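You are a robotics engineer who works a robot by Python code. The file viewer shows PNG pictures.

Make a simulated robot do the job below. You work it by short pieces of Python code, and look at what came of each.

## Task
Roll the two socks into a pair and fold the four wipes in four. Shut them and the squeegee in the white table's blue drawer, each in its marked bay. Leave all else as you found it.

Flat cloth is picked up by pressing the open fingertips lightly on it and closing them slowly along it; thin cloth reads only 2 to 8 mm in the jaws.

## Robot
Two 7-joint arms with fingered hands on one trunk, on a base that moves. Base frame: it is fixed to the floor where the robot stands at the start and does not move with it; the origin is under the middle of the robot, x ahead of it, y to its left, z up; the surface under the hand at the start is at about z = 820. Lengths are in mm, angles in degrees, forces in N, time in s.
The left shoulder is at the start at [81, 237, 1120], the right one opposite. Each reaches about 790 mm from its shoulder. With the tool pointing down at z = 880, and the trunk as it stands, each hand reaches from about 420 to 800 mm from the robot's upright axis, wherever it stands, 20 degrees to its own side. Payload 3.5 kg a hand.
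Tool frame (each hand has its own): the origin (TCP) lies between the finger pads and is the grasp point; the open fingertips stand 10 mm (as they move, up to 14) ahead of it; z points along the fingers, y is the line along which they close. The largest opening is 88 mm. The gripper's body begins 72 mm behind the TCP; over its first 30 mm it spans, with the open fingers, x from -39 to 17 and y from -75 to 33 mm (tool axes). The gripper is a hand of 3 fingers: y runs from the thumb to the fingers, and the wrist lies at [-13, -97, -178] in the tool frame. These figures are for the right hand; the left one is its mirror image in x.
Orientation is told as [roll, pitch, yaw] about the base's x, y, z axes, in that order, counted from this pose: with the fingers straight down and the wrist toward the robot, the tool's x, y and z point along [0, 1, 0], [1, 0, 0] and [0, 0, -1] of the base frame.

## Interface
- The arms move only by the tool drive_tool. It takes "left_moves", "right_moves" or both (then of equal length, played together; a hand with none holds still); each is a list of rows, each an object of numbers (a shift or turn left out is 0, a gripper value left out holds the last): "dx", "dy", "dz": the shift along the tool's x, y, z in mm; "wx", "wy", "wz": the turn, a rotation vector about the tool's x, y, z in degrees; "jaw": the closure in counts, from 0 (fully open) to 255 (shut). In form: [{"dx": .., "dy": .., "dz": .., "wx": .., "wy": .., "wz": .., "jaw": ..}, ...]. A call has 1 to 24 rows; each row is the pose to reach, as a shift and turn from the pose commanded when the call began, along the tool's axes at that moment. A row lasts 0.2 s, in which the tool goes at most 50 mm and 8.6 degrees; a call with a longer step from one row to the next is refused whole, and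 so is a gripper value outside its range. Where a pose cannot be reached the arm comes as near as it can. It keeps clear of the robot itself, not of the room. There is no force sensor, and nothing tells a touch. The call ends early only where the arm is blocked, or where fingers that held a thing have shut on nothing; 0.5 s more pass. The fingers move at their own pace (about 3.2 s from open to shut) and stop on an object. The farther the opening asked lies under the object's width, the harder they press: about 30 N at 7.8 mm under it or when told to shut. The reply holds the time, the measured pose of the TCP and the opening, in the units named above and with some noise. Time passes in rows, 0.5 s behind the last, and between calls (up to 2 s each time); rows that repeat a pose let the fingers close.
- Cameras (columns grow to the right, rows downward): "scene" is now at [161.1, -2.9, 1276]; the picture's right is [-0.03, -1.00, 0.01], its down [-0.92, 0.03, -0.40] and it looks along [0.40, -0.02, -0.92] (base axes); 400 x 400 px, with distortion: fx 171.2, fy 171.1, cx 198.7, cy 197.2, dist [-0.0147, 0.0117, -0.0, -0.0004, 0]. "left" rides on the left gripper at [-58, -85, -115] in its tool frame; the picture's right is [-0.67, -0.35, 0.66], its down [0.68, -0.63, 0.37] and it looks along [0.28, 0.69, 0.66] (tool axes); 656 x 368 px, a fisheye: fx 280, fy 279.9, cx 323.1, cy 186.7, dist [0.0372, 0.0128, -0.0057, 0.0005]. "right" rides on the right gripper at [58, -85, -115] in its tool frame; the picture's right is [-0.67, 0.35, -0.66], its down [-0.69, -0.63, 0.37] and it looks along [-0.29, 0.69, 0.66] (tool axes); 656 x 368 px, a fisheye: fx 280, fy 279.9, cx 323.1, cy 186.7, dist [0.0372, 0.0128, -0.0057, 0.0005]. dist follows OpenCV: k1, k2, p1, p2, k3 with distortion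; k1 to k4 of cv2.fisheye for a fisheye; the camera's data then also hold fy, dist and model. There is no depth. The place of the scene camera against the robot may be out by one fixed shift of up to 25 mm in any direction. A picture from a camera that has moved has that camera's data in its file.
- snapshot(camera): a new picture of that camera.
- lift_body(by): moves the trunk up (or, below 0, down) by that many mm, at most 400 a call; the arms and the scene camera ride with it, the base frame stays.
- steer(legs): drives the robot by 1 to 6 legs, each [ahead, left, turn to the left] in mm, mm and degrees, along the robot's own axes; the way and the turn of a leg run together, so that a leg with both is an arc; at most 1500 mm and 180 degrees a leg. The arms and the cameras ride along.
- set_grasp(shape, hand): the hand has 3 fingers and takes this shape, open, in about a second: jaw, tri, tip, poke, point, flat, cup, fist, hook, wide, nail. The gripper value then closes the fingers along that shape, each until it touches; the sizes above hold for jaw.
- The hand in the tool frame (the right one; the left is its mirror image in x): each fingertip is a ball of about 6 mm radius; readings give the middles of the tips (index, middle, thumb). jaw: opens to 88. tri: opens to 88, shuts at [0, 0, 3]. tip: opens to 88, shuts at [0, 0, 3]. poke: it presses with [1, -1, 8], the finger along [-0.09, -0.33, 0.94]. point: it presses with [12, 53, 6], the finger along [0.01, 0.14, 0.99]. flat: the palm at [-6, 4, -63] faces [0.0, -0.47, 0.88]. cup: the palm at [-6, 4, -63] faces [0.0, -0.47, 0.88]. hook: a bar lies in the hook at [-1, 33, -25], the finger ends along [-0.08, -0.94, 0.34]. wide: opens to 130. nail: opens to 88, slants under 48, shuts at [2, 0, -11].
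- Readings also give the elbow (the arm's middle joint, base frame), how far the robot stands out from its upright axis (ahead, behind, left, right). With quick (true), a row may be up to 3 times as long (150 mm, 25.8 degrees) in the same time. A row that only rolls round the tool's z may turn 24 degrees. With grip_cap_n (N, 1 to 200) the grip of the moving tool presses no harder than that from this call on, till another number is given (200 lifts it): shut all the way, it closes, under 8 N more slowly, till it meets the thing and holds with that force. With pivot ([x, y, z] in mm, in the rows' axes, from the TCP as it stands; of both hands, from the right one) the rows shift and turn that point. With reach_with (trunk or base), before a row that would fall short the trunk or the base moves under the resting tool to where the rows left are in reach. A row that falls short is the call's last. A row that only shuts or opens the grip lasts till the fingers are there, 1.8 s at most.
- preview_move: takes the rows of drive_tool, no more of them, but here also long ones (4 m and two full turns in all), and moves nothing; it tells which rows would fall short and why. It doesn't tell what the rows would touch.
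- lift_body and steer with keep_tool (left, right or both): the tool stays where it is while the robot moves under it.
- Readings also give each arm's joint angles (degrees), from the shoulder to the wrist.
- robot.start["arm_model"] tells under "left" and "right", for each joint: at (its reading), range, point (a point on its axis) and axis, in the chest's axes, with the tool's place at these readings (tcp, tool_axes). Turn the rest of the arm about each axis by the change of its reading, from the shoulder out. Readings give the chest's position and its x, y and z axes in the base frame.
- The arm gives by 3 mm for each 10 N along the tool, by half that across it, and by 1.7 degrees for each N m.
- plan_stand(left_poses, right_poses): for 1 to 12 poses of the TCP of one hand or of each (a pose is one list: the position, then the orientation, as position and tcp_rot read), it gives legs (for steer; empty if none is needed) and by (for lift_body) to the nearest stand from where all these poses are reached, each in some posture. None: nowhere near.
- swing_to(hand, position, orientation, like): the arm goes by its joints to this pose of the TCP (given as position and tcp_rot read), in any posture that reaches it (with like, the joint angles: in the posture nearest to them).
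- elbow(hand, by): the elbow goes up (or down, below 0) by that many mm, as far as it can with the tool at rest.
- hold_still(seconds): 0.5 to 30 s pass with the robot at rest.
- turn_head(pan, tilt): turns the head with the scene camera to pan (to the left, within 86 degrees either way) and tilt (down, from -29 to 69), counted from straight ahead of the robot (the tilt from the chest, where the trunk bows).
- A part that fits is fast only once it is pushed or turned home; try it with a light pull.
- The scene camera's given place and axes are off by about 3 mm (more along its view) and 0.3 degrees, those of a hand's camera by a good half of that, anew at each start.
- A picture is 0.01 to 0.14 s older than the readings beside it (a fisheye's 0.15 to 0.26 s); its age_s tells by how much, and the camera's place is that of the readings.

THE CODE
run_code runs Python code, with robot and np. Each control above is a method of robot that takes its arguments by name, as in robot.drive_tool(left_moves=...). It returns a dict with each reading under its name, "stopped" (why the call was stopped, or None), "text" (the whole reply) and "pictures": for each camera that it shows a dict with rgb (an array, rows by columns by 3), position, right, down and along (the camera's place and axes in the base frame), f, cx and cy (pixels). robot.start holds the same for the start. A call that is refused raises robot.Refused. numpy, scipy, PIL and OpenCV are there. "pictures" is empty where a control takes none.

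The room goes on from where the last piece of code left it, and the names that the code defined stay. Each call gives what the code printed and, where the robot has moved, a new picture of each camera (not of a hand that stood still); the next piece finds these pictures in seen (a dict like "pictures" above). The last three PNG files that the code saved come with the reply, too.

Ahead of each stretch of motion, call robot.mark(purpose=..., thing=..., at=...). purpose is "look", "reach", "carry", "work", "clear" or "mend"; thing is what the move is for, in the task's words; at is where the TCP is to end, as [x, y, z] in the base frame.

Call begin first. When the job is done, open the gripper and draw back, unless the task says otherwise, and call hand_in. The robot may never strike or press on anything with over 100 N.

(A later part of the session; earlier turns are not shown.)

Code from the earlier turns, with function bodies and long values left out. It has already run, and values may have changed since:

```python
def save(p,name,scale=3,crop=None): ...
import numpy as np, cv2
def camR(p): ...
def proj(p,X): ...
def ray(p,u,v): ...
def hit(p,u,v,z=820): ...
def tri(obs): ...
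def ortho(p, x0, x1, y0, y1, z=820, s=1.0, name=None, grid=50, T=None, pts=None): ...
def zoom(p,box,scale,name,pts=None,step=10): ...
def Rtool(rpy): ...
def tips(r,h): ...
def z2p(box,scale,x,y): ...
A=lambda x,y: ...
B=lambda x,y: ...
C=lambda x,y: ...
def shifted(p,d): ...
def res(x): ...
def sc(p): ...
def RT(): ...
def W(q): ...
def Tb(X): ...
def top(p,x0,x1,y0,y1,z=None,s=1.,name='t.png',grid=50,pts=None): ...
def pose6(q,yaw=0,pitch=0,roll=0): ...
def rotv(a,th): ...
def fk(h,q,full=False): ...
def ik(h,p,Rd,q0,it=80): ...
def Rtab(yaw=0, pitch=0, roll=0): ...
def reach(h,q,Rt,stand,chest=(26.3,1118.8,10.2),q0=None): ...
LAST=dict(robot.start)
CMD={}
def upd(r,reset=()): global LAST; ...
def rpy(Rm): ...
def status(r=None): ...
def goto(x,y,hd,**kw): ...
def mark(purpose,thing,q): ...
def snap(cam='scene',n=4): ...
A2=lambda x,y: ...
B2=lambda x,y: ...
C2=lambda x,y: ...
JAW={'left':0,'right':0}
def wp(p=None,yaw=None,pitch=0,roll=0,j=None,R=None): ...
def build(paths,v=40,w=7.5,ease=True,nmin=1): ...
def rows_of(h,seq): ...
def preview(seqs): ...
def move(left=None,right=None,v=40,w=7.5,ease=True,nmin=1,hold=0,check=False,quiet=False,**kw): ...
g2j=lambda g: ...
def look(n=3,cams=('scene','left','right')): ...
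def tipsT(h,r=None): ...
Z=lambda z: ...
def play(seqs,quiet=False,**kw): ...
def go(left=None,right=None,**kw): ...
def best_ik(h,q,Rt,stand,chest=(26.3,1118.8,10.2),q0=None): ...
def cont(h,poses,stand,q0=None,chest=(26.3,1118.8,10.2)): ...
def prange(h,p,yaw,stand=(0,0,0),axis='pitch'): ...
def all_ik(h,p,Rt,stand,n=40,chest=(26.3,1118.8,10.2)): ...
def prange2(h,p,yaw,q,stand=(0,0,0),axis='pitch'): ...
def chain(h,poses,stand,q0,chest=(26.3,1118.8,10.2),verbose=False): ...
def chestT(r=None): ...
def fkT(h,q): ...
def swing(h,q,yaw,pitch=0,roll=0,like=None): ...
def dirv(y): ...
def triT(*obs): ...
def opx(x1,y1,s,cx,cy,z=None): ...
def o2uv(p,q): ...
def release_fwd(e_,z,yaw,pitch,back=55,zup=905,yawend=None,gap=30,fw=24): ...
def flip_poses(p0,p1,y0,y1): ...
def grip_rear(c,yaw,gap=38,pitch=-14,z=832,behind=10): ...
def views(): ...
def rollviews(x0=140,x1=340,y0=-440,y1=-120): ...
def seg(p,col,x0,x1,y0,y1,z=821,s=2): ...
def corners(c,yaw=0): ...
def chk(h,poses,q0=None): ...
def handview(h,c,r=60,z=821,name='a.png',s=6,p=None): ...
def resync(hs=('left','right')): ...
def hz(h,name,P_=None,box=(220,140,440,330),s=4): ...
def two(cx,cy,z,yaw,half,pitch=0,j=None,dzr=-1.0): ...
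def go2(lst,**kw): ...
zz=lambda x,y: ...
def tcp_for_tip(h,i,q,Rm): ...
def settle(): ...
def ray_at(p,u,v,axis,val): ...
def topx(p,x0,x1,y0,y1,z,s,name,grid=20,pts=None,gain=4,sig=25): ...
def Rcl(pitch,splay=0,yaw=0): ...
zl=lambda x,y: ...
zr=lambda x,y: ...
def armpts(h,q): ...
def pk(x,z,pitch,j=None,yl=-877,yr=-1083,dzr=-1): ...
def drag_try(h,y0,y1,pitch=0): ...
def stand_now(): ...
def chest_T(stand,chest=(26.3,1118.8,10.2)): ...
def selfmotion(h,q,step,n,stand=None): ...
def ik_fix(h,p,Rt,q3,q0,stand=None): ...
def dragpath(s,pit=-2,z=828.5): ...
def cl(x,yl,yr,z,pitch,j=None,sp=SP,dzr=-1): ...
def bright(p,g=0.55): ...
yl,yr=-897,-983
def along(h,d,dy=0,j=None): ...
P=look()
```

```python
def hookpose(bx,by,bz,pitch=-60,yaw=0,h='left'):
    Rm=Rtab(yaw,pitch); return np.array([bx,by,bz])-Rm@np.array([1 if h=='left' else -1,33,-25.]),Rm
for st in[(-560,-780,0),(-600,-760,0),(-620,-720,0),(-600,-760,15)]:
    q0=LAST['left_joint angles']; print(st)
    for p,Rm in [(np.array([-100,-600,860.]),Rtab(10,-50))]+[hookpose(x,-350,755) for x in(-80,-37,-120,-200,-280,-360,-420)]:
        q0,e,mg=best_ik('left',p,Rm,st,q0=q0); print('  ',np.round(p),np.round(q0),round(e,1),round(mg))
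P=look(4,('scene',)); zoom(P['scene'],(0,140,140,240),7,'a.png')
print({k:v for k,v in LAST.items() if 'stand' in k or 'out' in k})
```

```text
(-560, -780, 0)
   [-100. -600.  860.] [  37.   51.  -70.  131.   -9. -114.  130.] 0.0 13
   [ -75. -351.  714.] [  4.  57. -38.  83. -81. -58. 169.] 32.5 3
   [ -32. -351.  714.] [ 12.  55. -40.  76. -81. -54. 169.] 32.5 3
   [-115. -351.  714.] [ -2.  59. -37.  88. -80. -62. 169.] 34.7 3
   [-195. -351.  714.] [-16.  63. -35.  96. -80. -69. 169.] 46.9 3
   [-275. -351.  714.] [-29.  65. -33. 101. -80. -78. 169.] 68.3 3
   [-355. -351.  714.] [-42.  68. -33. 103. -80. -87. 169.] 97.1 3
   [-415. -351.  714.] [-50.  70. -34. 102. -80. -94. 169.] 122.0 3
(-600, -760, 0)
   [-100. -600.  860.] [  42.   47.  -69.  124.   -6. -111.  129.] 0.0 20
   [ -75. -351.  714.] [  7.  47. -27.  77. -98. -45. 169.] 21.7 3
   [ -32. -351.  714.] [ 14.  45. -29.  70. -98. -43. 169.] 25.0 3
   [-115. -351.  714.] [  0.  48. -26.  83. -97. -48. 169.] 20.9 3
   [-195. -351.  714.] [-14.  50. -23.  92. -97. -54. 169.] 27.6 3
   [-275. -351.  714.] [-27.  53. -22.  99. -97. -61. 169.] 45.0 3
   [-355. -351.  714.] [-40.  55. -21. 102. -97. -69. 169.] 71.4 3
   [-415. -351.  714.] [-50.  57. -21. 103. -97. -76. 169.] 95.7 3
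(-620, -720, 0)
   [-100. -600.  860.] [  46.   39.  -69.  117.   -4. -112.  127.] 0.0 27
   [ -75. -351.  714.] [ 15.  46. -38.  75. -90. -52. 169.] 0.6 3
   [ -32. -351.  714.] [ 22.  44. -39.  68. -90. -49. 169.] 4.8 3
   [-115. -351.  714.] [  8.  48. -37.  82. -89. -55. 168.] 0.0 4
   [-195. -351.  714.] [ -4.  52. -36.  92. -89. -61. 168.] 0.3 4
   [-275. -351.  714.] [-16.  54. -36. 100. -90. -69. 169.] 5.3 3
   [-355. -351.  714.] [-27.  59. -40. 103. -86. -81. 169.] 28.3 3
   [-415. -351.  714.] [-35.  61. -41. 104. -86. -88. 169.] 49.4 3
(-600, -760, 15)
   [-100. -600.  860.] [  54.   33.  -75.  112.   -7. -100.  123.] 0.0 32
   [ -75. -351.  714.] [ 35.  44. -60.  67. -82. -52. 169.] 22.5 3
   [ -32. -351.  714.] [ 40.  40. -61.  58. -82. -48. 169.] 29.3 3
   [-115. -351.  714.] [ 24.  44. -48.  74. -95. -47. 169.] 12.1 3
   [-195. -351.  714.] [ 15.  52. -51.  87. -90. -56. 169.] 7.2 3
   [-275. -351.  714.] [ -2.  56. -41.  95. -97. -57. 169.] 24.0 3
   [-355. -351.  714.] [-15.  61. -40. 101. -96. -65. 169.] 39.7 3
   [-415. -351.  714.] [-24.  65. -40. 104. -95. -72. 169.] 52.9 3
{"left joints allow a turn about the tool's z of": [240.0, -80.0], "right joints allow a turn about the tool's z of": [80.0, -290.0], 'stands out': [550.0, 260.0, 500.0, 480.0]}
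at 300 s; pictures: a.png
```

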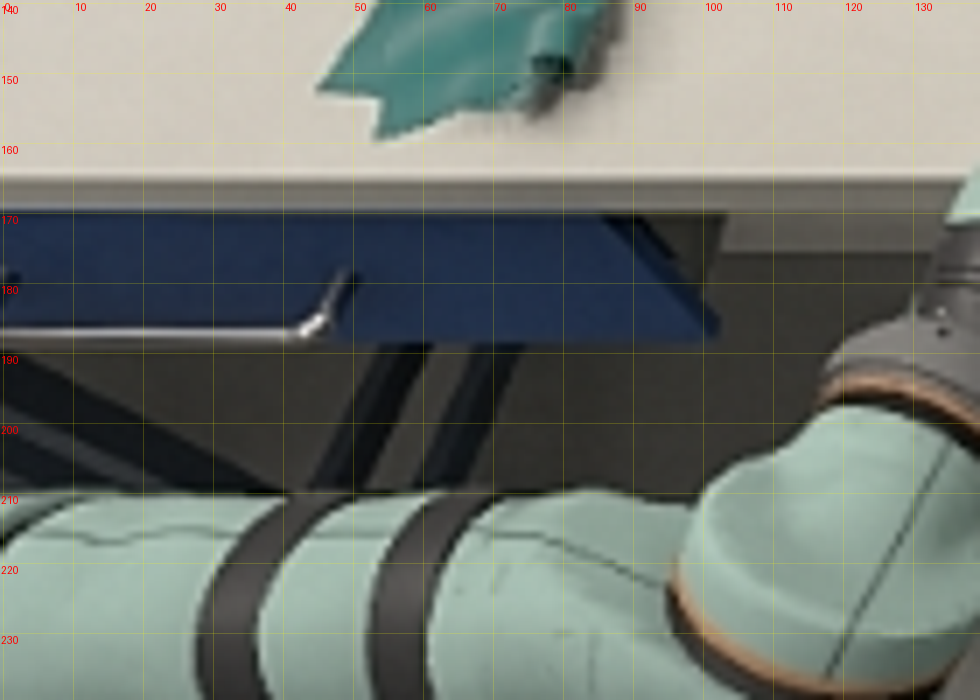

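```python
for st in[(-670,-620,0),(-670,-560,0)]:
  for pit in(-60,-50):
    q0=LAST['left_joint angles']; print(st,pit)
    for p,Rm in [hookpose(x,-345,755,pit) for x in(-80,-37,-150,-280,-360,-440)]:
        q0,e,mg=best_ik('left',p,Rm,st,q0=q0); print('  ',np.round(p),np.round(q0),round(e,1),round(mg))
  q0=LAST['right_joint angles']
  for p,Rm in[((-40,-945,815),Rtab(0,-75)),((-5,-945,811),Rtab(0,-75)),((-30,-930,900),Rtab(0,-50)),((-200,-450,900),Rtab(0,-20)),((-200,-450,740),Rtab(0,-20))]:
        q0,e,mg=best_ik('right',np.array(p,float),Rm,st,q0=q0); print('  R',np.round(p),np.round(q0),round(e,1),round(mg))
print(ray_at(P['scene'],102,187.5,0,4),ray_at(P['scene'],85,170,0,4),ray_at(P['scene'],49,179,0,4))
```

```text
(-670, -620, 0) -60
   [ -75. -346.  714.] [ 42.  45. -78.  72. -49. -76. 166.] 0.0 6
   [ -32. -346.  714.] [ 46.  40. -77.  60. -52. -70. 169.] 0.3 3
   [-145. -346.  714.] [ 33.  51. -75.  86. -50. -83. 162.] 0.1 10
   [-275. -346.  714.] [ 17.  57. -76. 102. -55. -97. 163.] 0.0 9
   [-355. -346.  714.] [   8.   58.  -78.  106.  -59. -105.  165.] 0.1 7
   [-435. -346.  714.] [  -2.   58.  -80.  106.  -65. -113.  169.] 0.1 3
(-670, -620, 0) -50
   [ -82. -346.  714.] [ 44.  51. -79.  82. -39. -69. 155.] 0.0 17
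   [ -39. -346.  714.] [ 48.  47. -80.  72. -41. -63. 157.] 0.1 15
   [-152. -346.  714.] [ 36.  56. -78.  95. -39. -77. 154.] 0.1 18
   [-282. -346.  714.] [ 21.  62. -80. 111. -45. -92. 156.] 0.0 16
   [-362. -346.  714.] [  11.   63.  -83.  115.  -51. -101.  159.] 0.1 13
   [-442. -346.  714.] [   1.   63.  -86.  115.  -57. -109.  163.] 0.1 9
  R [ -40 -945  815] [ 32.  46. -48.  72. -78. -65. 169.] 0.3 3
  R [  -5 -945  811] [ 34.  39. -39.  63. -90. -56. 169.] 6.9 3
  R [ -30 -930  900] [ 33.  59. -34. 102. -17. -43. 102.] 0.0 42
  R [-200 -450  900] [  56.  -16.  -49.   86.   14. -120.  101.] 0.0 7
  R [-200 -450  740] [ 52. -12. -66.  67.   6. -97. 113.] 0.1 11
(-670, -560, 0) -60
   [ -75. -346.  714.] [ 44.  39. -79.  73. -45. -80. 160.] 0.0 12
   [ -32. -346.  714.] [ 48.  35. -80.  61. -46. -74. 163.] 0.1 9
   [-145. -346.  714.] [ 36.  44. -78.  86. -45. -88. 157.] 0.1 15
   [-275. -346.  714.] [  21.   49.  -81.  102.  -50. -101.  156.] 0.0 16
   [-355. -346.  714.] [  12.   50.  -84.  107.  -55. -109.  158.] 0.1 14
   [-435. -346.  714.] [   3.   50.  -87.  107.  -61. -117.  162.] 0.1 10
(-670, -560, 0) -50
   [ -82. -346.  714.] [ 45.  45. -79.  83. -34. -73. 149.] 0.0 23
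   [ -39. -346.  714.] [ 50.  41. -80.  73. -35. -67. 151.] 0.1 21
   [-152. -346.  714.] [ 38.  49. -79.  96. -34. -82. 148.] 0.1 24
   [-282. -346.  714.] [ 23.  53. -82. 111. -41. -97. 149.] 0.0 23
   [-362. -346.  714.] [  14.   54.  -86.  116.  -47. -105.  151.] 0.1 21
   [-442. -346.  714.] [   5.   54.  -90.  116.  -55. -113.  155.] 0.1 17
  R [ -40 -945  815] [ 27.  49. -39.  71. -83. -58. 169.] 25.7 3
  R [  -5 -945  811] [ 33.  46. -41.  63. -83. -55. 169.] 34.4 3
  R [ -30 -930  900] [ 34.  68. -39.  97. -26. -36. 117.] 0.0 47
  R [-200 -450  900] [  56.   -3.  -53.  101.   29. -130.  110.] 0.1 20
  R [-200 -450  740] [  54.    2.  -73.   83.   17. -104.  120.] 0.1 25
[   4. -584.  683.] [   4. -580.  795.] [   4. -413.  741.]
at 300 s; pictures: none, as the robot has not moved
```

```python
mark('reach','blue drawer handle',(-188,-491,890))
goto(-660,-600,0)
r=robot.turn_head(pan=18,tilt=48); upd(r,('left','right'))
status()
P=look()
save(P['scene'],'s.png',2.5)
save(P['left'],'l.png',1.5)
```

```text
t 303.6 stopped None stand [-655. -597.] -0.4 chest z 1118.2
  left [-187.  -494.6  890.1] cmd [-187.  -494.6  890.1] rpy [-12.1 -41.8  -0.4] gap 27.1 [[-4.6, 17.8, 3.5], [9.5, 18.4, 2.8], [-0.3, -18.7, 2.0]] q [48, 55, -70, 137, 0, -95, 126]
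  right [-138.1 -669.7  867.6] cmd [-138.1 -669.7  867.6] rpy [ 20.  -40.1  -0.2] gap 24.7 [[5.2, 19.4, 2.9], [-10.1, 18.7, 2.6], [-0.6, -19.1, 2.8]] q [46, 48, -63, 123, -6, -74, 120]
at 304 s; pictures: scene, right, left, s.png, l.png
```

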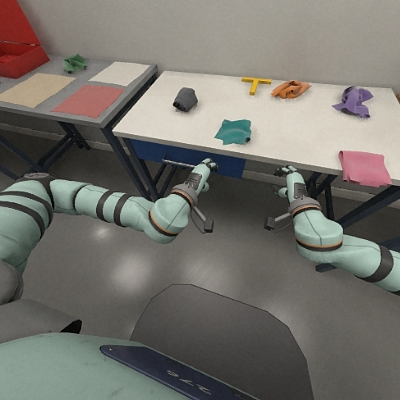

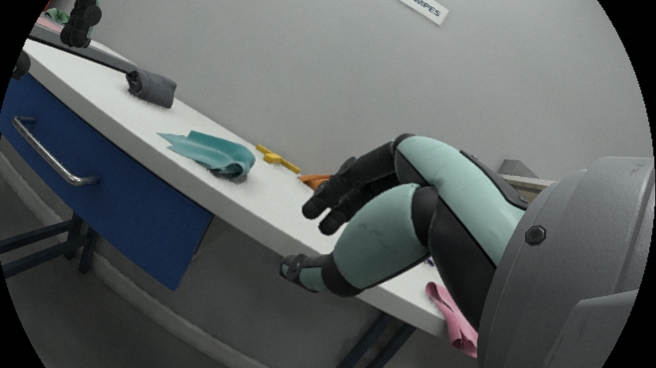

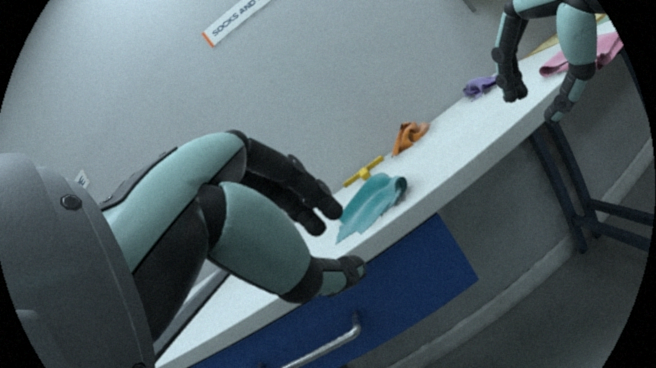

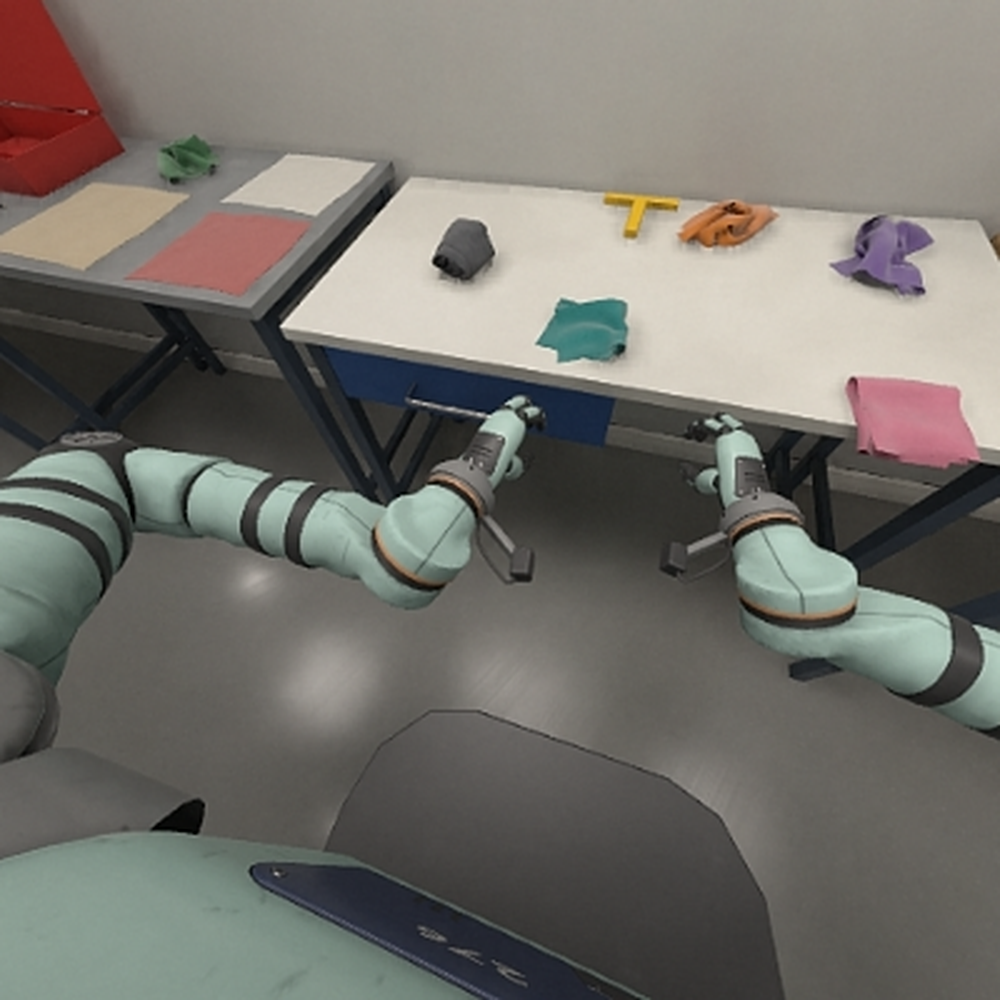

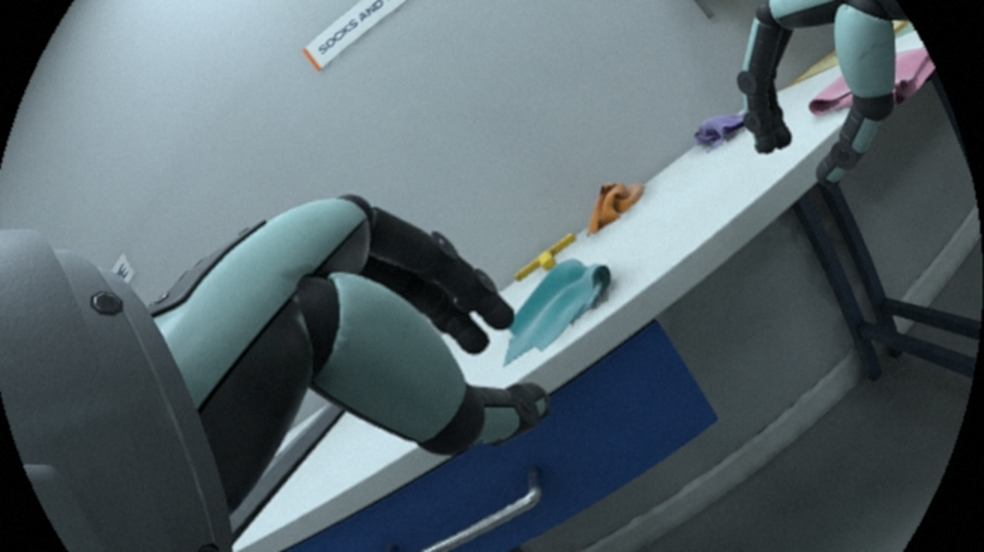

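```python
r=settle(); P=look(6)
zoom(bright(P['left']),(250,190,500,368),4.4,'a.png')
zoom(bright(P['right']),(0,90,230,300),4.6,'b.png')
zoom(bright(P['scene']),(110,120,260,200),7,'c.png')
```

```text
at 304 s; pictures: scene, a.png, b.png, c.png
```

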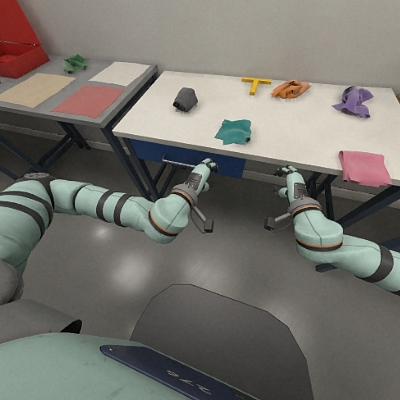

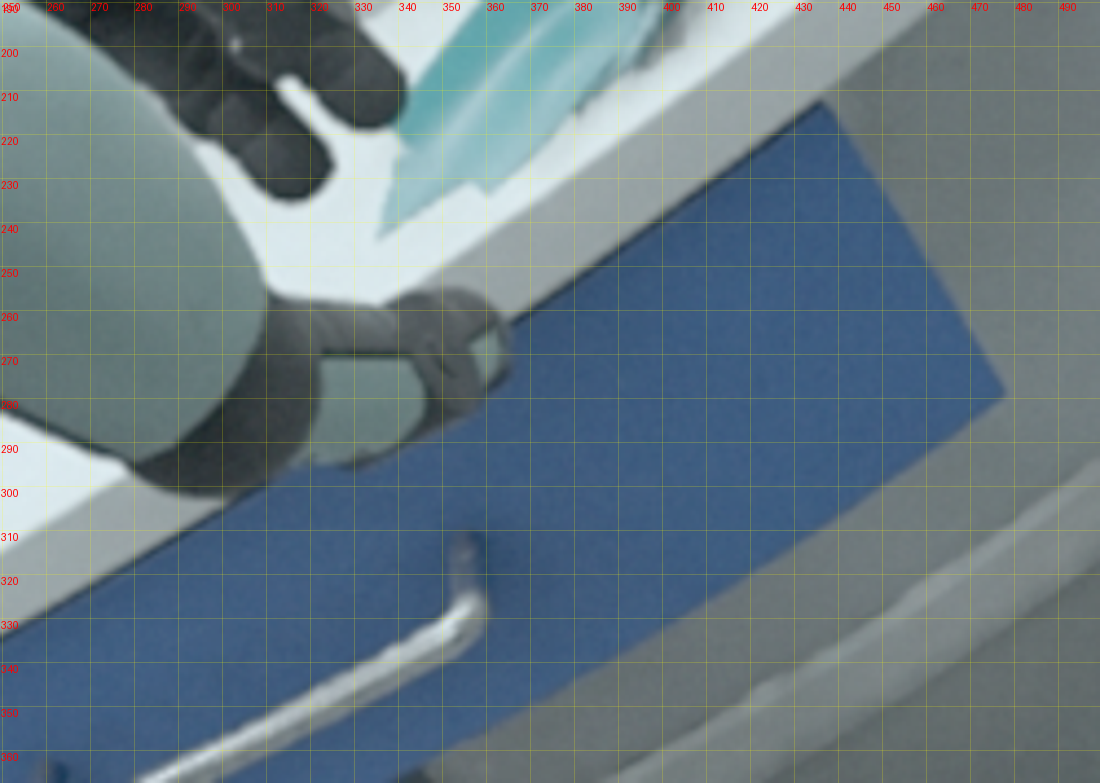

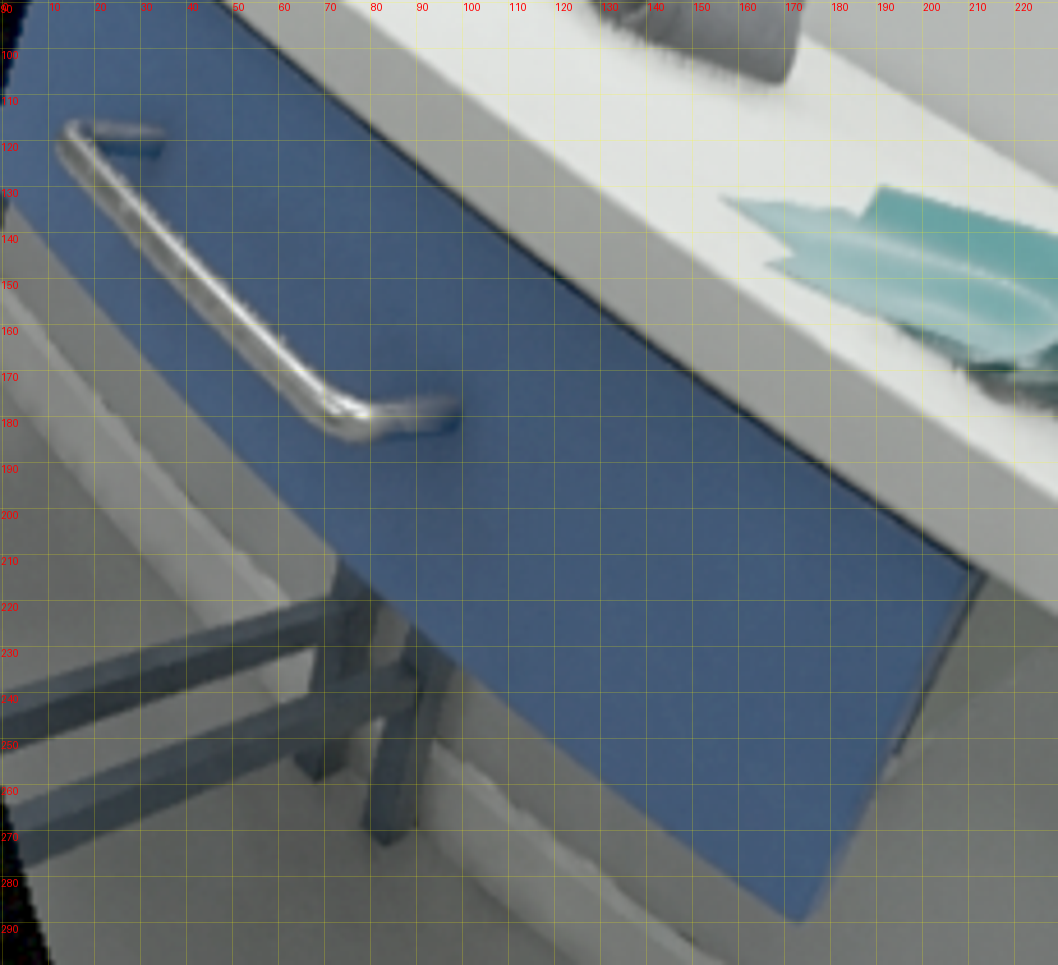

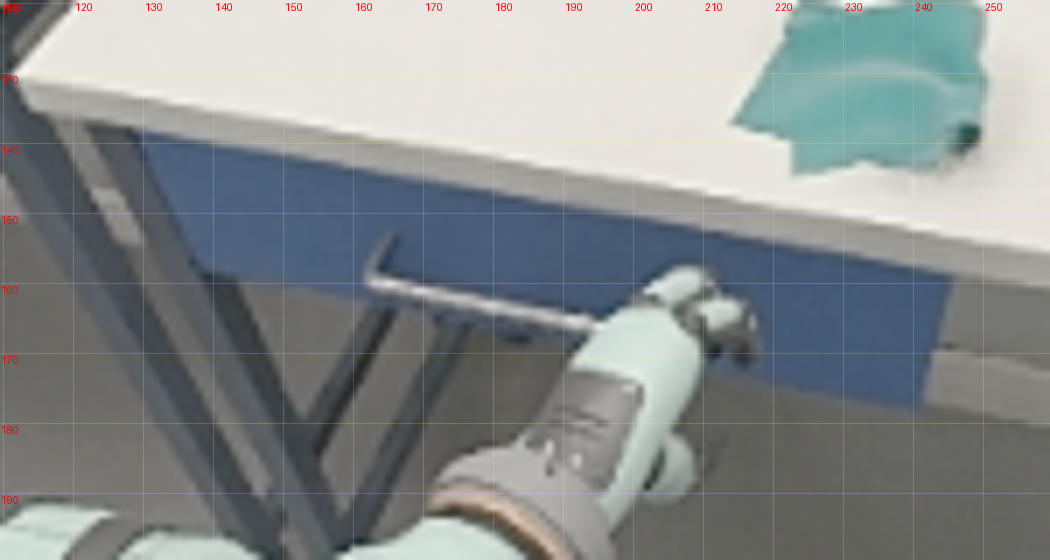

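```python
print('bend R',triT((P['left'],356,331),(P['right'],75,181.5)))
print('root R',triT((P['left'],355.5,313.5),(P['right'],96,179.5)))
print('root L',triT((P['left'],261,365.5),(P['right'],33,120),(P['scene'],165,153.5)))
print('bend L',triT((P['right'],14,119.5),(P['scene'],162,159.5)))
print('corner BR',triT((P['left'],478,279),(P['right'],172.5,290),(P['scene'],241,177.7)),triT((P['left'],478,279),(P['right'],172.5,290)))
print('corner TR',triT((P['left'],437,212.5),(P['right'],210,213.5)))
print('teal tip',triT((P['left'],335,244),(P['right'],165,147),(P['scene'],222.5,144.3)))
print(ray_at(P['scene'],128.5,138.5,0,5),ray_at(P['scene'],138.5,158.5,0,5))
```

```text
bend R (array([ -30.9, -405.9,  733.8]), [[0.4, 0.3], [0.1, -0.5]])
root R (array([   4.6, -408.8,  735.7]), [[0.8, 0.9], [0.5, -1.2]])
root L (array([   5.1, -227. ,  735.1]), [[0.9, -0.2], [-0.3, -0.5], [-0.2, -0.0]])
bend L (array([ -31.5, -229. ,  733.8]), [[0.1, -0.1], [-0.0, 0.1]])
corner BR (array([   4.9, -574.9,  671.1]), [[-0.4, -0.2], [1.4, -0.6], [-0.3, 0.5]]) (array([  -0.9, -574.8,  674.3]), [[0.4, 0.1], [-0.1, -0.4]])
corner TR (array([   2.1, -576. ,  791.7]), [[0.8, 0.7], [0.5, -1.1]])
teal tip (array([  26.5, -465.6,  823.9]), [[17.3, -5.0], [-4.3, -7.5], [-3.4, -1.3]])
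[  5. -64. 786.] [  5. -65. 664.]
at 304 s; pictures: none, as the robot has not moved
```

```python
mark('reach','blue drawer handle',hookpose(-32,-322,734,-55)[0])
r=robot.set_grasp(shape='hook',hand='left'); upd(r); JAW['left']=0
print({k:v for k,v in r.items() if 'left' in k and 'tip' in k})
def hk(bx,bz,by=-322,pitch=-55,j=None):
    p,Rm=hookpose(bx,by,bz,pitch); return wp(p,R=Rm,j=j)
go([hk(-85,800,-350),hk(-42,778)],v=40)
P=look(4)
print(np.round(tipsT('left')))
save(bright(P['left'],.7),'l.png',1.5)
save(bright(P['right'],.7),'r.png',3,(0,0,330,250))
```

```text
{'left_fingertips': [[-7.7, 29.0, -14.3], [8.7, 32.7, -7.0], [-42.7, 41.9, -35.8]]}
t 308.6 stopped None stand [-655. -597.] -0.4 chest z 1118.8
  left [ -40.1 -323.7  736.8] cmd [ -40.4 -323.   736.6] rpy [ -0.1 -54.9  -0.2] gap 39.8 [[-6.7, 27.5, -14.0], [9.6, 31.6, -9.1], [-40.9, 40.7, -35.1]] q [47, 51, -80, 79, -41, -71, 159]
  right [-138.2 -669.5  867.6] cmd [-138.1 -669.7  867.6] rpy [ 20.  -40.1  -0.2] gap 24.7 [[5.2, 19.4, 2.9], [-10.1, 18.7, 2.6], [-0.6, -19.1, 2.8]] q [46, 48, -64, 122, -6, -74, 120]
[[ -36. -330.  767.]
 [ -29. -314.  768.]
 [ -46. -364.  790.]]
at 309 s; pictures: scene, left, l.png, r.png
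```

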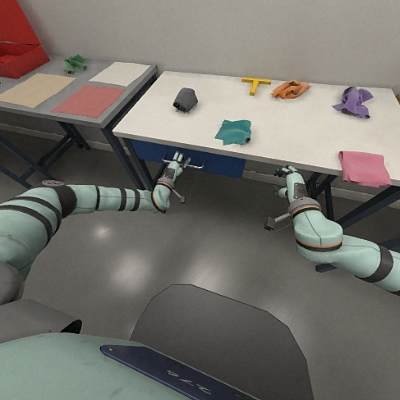

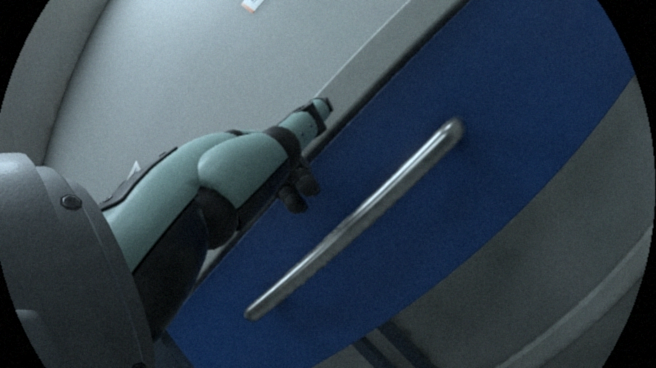

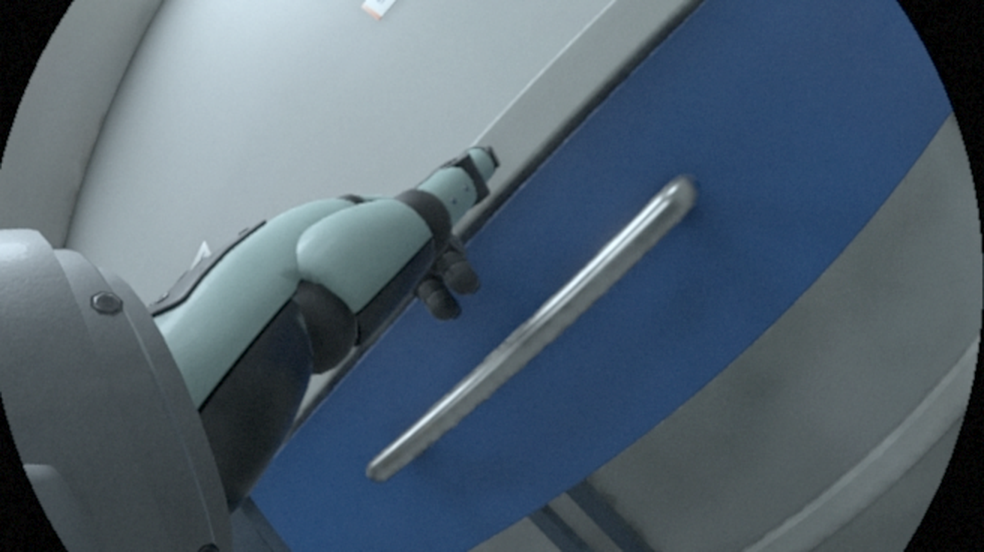

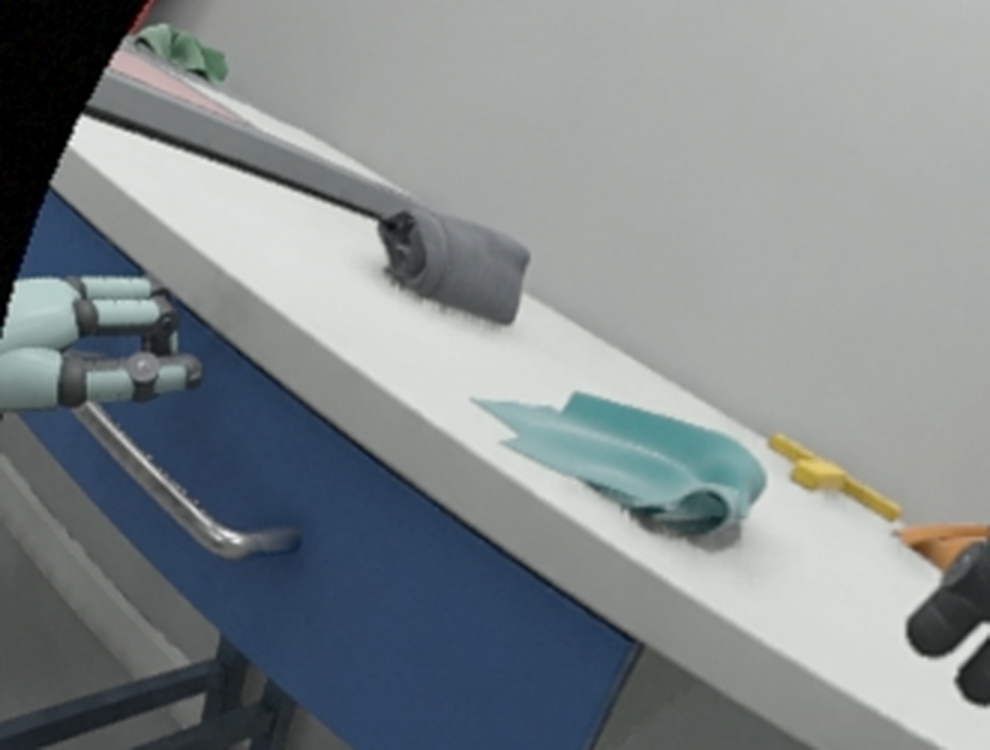

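```python
go([hk(-25,762),hk(-24,736)],v=14,quiet=True)
mark('work','blue drawer: pull open',hookpose(-185,-322,735,-55)[0])
go([hk(-40,735),hk(-60,735),hk(-185,735)],v=[10,14,26])
P=look(4)
save(P['scene'],'s.png',5,(80,100,280,260))
save(bright(P['right'],.7),'r.png',1.5)
```

```text
t 312.0 stopped None stand [-655. -597.] -0.4 chest z 1117.6
  left [-182.  -323.9  693.9] cmd [-183.4 -323.   693.6] rpy [ -0.1 -54.6   0.1] gap 39.6 [[-7.3, 27.4, -13.7], [9.6, 31.6, -9.1], [-42.5, 41.0, -35.0]] q [30, 55, -80, 94, -45, -88, 161]
  right [-138.1 -669.4  867.5] cmd [-138.1 -669.7  867.6] rpy [ 20.  -40.1  -0.2] gap 24.7 [[5.2, 19.4, 2.9], [-10.1, 18.7, 2.6], [-0.6, -19.1, 2.8]] q [46, 48, -63, 123, -5, -74, 120]
at 312 s; pictures: scene, left, s.png, r.png
```

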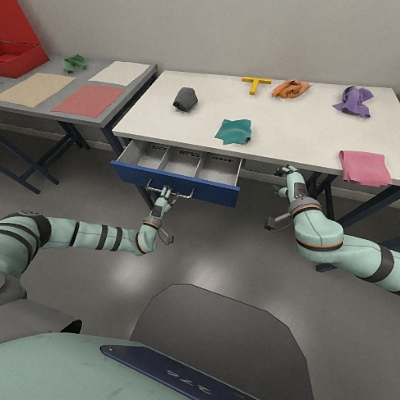

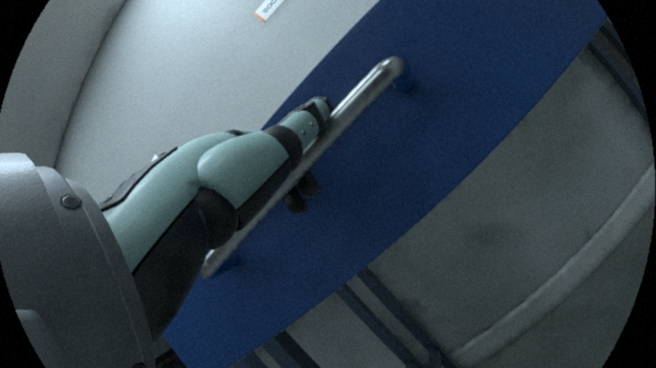

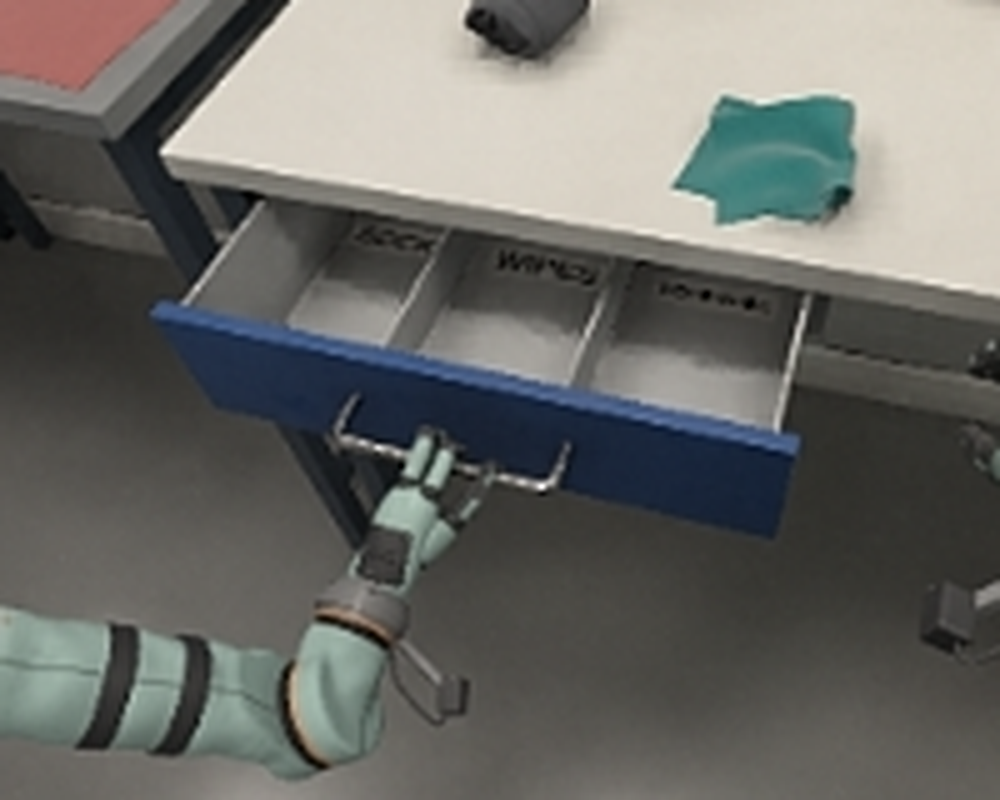

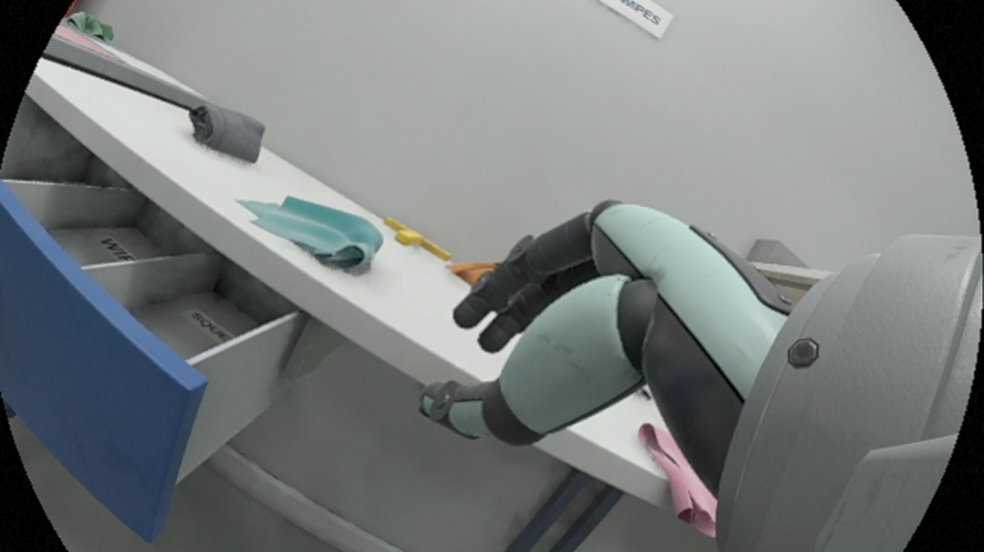

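```python
P=look(8)
zoom(bright(P['right'],.6),(0,60,240,370),3.6,'a.png')
zoom(bright(P['scene'],.7),(105,130,255,215),7,'b.png')
```

```text
at 312 s; pictures: a.png, b.png
```

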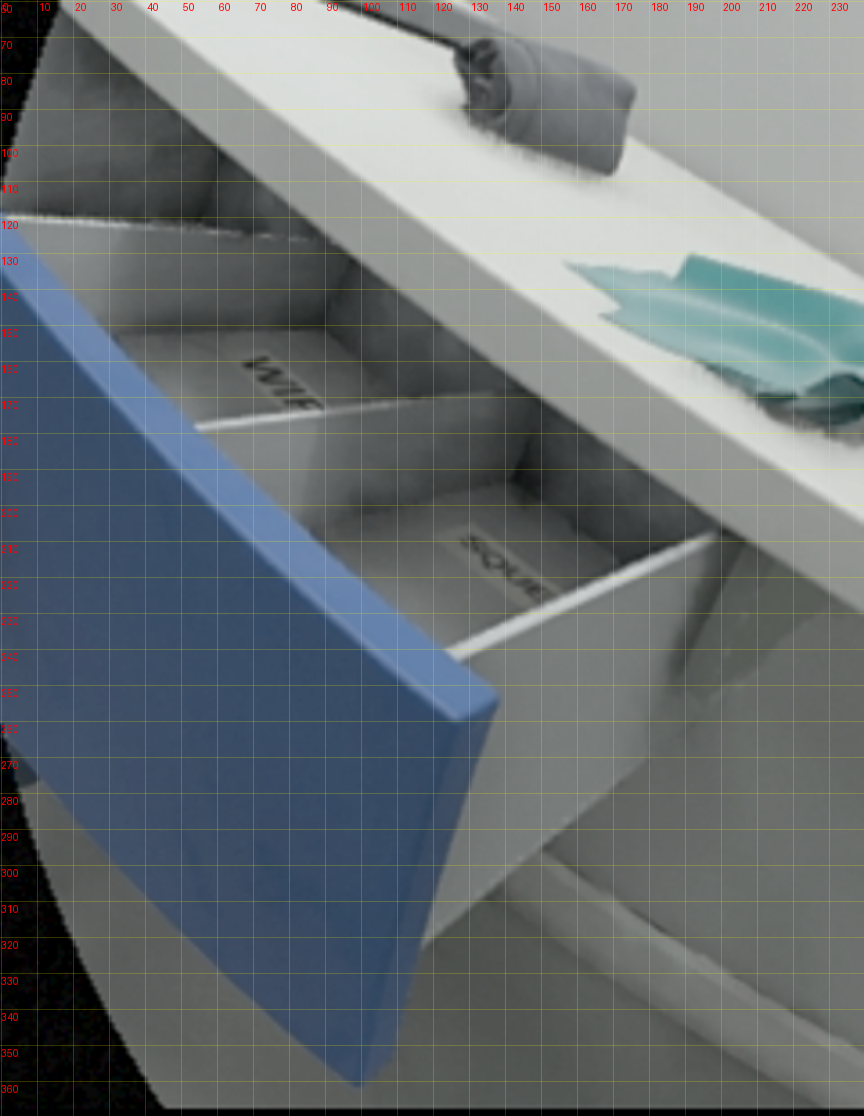

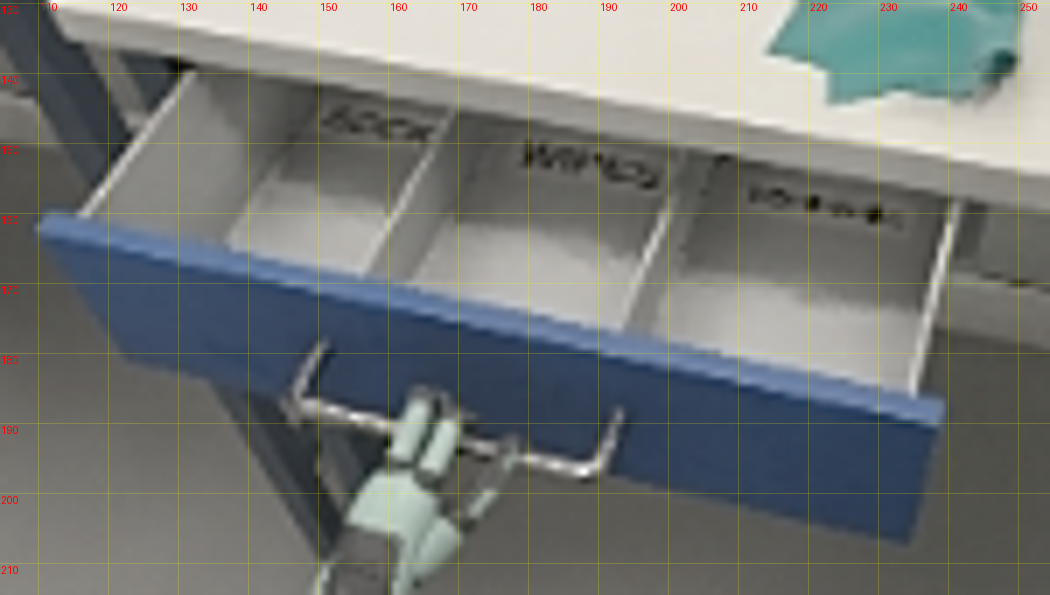

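```python
def rayT(p,u,v):
    p=sc(p); return Tb(p['position']),ray(p,u,v)@RT()
def lineX(o1,o2):
    # line parallel to x seen in two pictures -> (y,z)
    A=[];b=[]
    for p,u,v in(o1,o2):
        p0,d=rayT(p,u,v); n=np.array([-d[2],d[1]]); n/=np.linalg.norm(n); A.append(n); b.append(n@p0[1:])
    return np.round(np.linalg.solve(A,b),1)
Rr,S=P['right'],P['scene']
print('front TR',triT((Rr,127,259.5),(S,238.8,189.7)),'front back-edge',triT((Rr,138,253),(S,239.3,187)))
print('right wall top',lineX((Rr,160,225),(S,238,172)))
print('divider2 top',lineX((Rr,70,176.5),(S,196.5,168)))
print('divider1 top',lineX((Rr,20,120.7),(S,161.5,159)))
print('divider2 foot',lineX((Rr,110,200),(S,200.5,169)))
print('divider1 foot',lineX((Rr,60,151),(S,165.5,164.5)))
print('back foot d2',ray_at(Rr,142.5,193,1,-400),'back foot d1',ray_at(Rr,90,150.5,1,-237))
print('left wall',ray_at(S,123,151,2,780),ray_at(S,137,164,2,682))
```

```text
front TR (array([-142.8, -576.4,  789.1]), [[-0.8, -0.1], [0.1, -0.1]]) front back-edge (array([-131.4, -576.4,  789.8]), [[-1.5, 0.1], [0.3, -0.2]])
right wall top [-559.4  785.5]
divider2 top [-389.   729.6]
divider1 top [-223.4  729.8]
divider2 foot [-390.9  677.2]
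divider1 foot [-221.4  674.6]
back foot d2 [ 153. -400.  684.] back foot d1 [ 157. -237.  683.]
left wall [-67. -76. 780.] [-45. -91. 682.]
at 312 s; pictures: none, as the robot has not moved
```

```python
mark('work','blue drawer: pull open',hookpose(-285,-322,735,-55)[0])
def lag(h): return np.round(Tb(LAST[h+'_position'])-CMD[h][0],1)
print([k for k in LAST if k.startswith('left')])
go([hk(-250,735)],v=22,quiet=True); print(lag('left'))
bx=-250
while bx>-290 and lag('left')[0]<3:
    bx-=13; go([hk(bx,735)],v=7,ease=False,quiet=True); print(bx,lag('left'))
P=look(4)
save(P['scene'],'s.png',5,(80,100,280,260))
```

```text
['left_position', 'left_tcp_rot', 'left_finger_gap', 'left_shape', 'left_fingertips', 'left_joint angles', 'left_elbow', "left joints allow a turn about the tool's z of"]
[ 1.8 -0.8  0.1]
-263 [ 1.9 -0.6 -0.1]
-276 [ 1.8 -1.1 -0. ]
-289 [ 2.  -0.7  0.2]
-302 [ 2.  -0.5 -0. ]
at 316 s; pictures: scene, left, s.png
```

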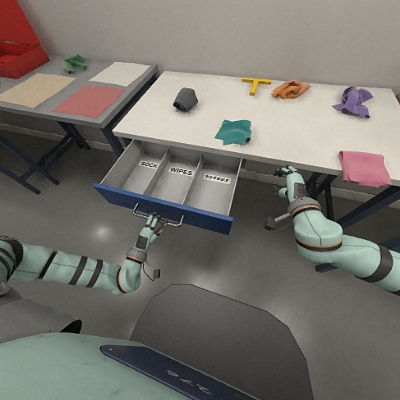

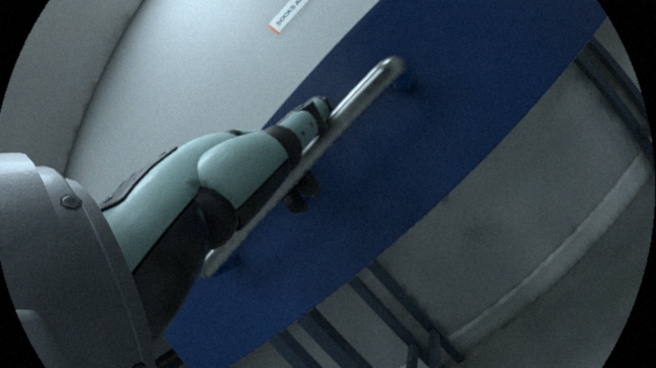

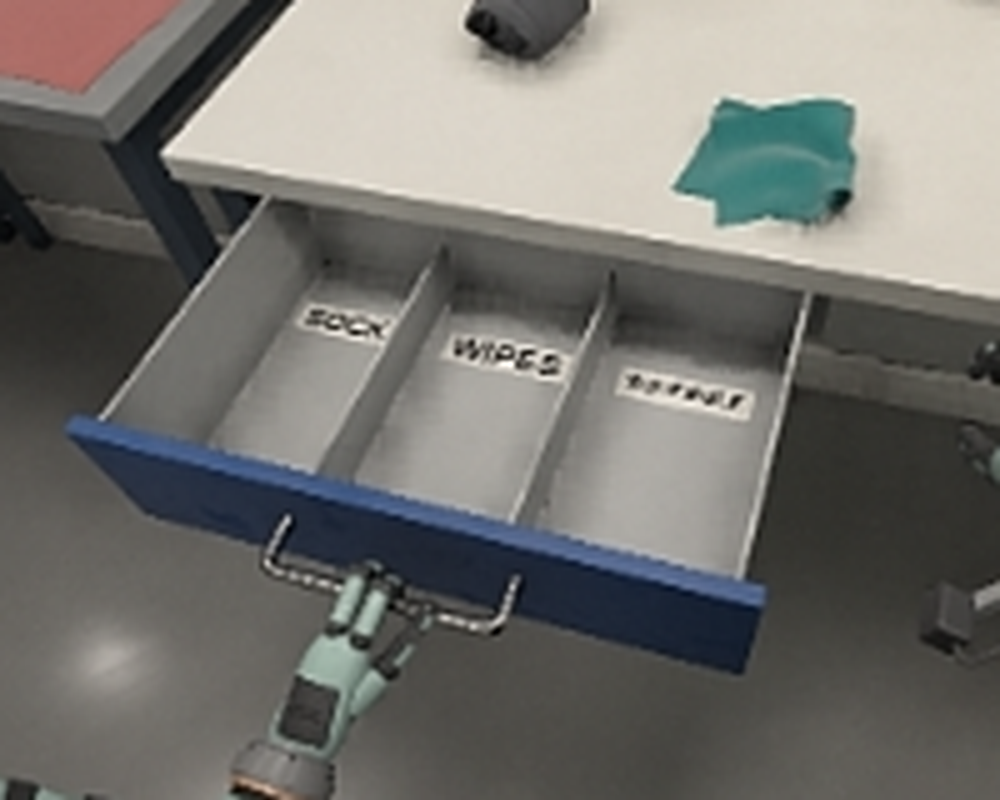

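```python
qL=[40,35,-60,105,-30,-80,120]
for st in[(-547,-760,0),(-547,-820,0),(-547,-880,0),(-547,-820,15),(-520,-880,15),(-520,-900,25),(-480,-880,30),(-520,-800,25)]:
    q0=qL; out=[]
    for p,Rm in[((-5,-945,811),Rcl(-75,-15)),((-60,-800,900),Rcl(-50,0)),((-80,-500,940),Rcl(-30,0)),((-50,-306,900),Rcl(-25,0)),((-50,-306,780),Rcl(-25,0)),((-120,-306,700),Rcl(-8,0))]:
        q0,e,mg=best_ik('left',np.array(p,float),Rm,st,q0=q0); out.append((round(e,1),round(mg)))
    print(st,out,np.round(q0))
```

```text
(-547, -760, 0) [(np.float64(0.0), 6), (np.float64(0.0), 30), (np.float64(11.0), 3), (np.float64(0.0), 29), (np.float64(0.0), 42), (np.float64(0.2), 43)] [ -6.  44.   7. 101.  56. -49.  14.]
(-547, -820, 0) [(np.float64(0.0), 22), (np.float64(0.0), 24), (np.float64(0.1), 4), (np.float64(0.1), 40), (np.float64(0.1), 52), (np.float64(0.3), 53)] [ -6.  52.   6.  91.  69. -41.   2.]
(-547, -880, 0) [(np.float64(0.0), 24), (np.float64(0.0), 17), (np.float64(0.0), 12), (np.float64(0.0), 47), (np.float64(0.0), 64), (np.float64(0.1), 62)] [ 14.  85. -50.  79.  15.   5.  72.]
(-547, -820, 15) [(np.float64(4.5), 3), (np.float64(0.0), 35), (np.float64(0.0), 14), (np.float64(0.2), 47), (np.float64(0.1), 60), (np.float64(0.1), 60)] [ 50.  73. -76.  84.  39. -11.  55.]
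(-520, -880, 15) [(np.float64(0.0), 19), (np.float64(0.0), 24), (np.float64(0.0), 15), (np.float64(0.1), 54), (np.float64(0.1), 67), (np.float64(0.2), 52)] [ 59.  76. -95.  76.  53.   6.  40.]
(-520, -900, 25) [(np.float64(0.0), 12), (np.float64(0.2), 30), (np.float64(0.0), 24), (np.float64(0.2), 24), (np.float64(0.2), 36), (np.float64(0.0), 19)] [  81.   56. -128.   60.   56.   20.   47.]
(-480, -880, 30) [(np.float64(0.0), 8), (np.float64(0.1), 28), (np.float64(0.0), 19), (np.float64(0.2), 30), (np.float64(0.2), 39), (np.float64(0.1), 22)] [  82.   57. -125.   69.   67.   15.   32.]
(-520, -800, 25) [(np.float64(39.0), 3), (np.float64(0.0), 25), (np.float64(0.0), 16), (np.float64(0.1), 47), (np.float64(0.0), 60), (np.float64(0.0), 60)] [ 58.  63. -80.  84.  43. -17.  50.]
at 316 s; pictures: none, as the robot has not moved
```

```python
mark('clear','blue drawer handle',(-250,-480,900))
go([hk(-294,736),hk(-294,772),hk(-310,850,-370,-52),wp((-260,-520,905),0,-50)],v=[12,20,40,45],quiet=True)
r=robot.set_grasp(shape='jaw',hand='left'); upd(r); JAW['left']=0
mark('reach','pink wipe',(-150,-785,905))
goto(-550,-860,0)
r=robot.turn_head(pan=10,tilt=50); upd(r,('left','right'))
settle(); status()
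P=look()
save(P['scene'],'s.png',2.5)
```

```text
t 324.2 stopped None stand [-550. -865.] 0.2 chest z 1118.5
  left [-154.4 -783.8  905.2] cmd [-154.4 -783.8  905.2] rpy [ -0.  -49.9   0.4] gap 85.9 [[-4.7, 49.4, 2.4], [8.7, 49.9, 2.3], [-0.3, -49.5, 0.0]] q [19, 28, -61, 140, -29, -99, 92]
  right [ -31.5 -932.   867.5] cmd [ -31.5 -932.   867.5] rpy [ 20.  -40.1   0.1] gap 24.7 [[5.2, 19.4, 2.9], [-10.1, 18.7, 2.6], [-0.6, -19.1, 2.8]] q [46, 48, -64, 122, -6, -73, 120]
at 324 s; pictures: scene, right, left, s.png
```

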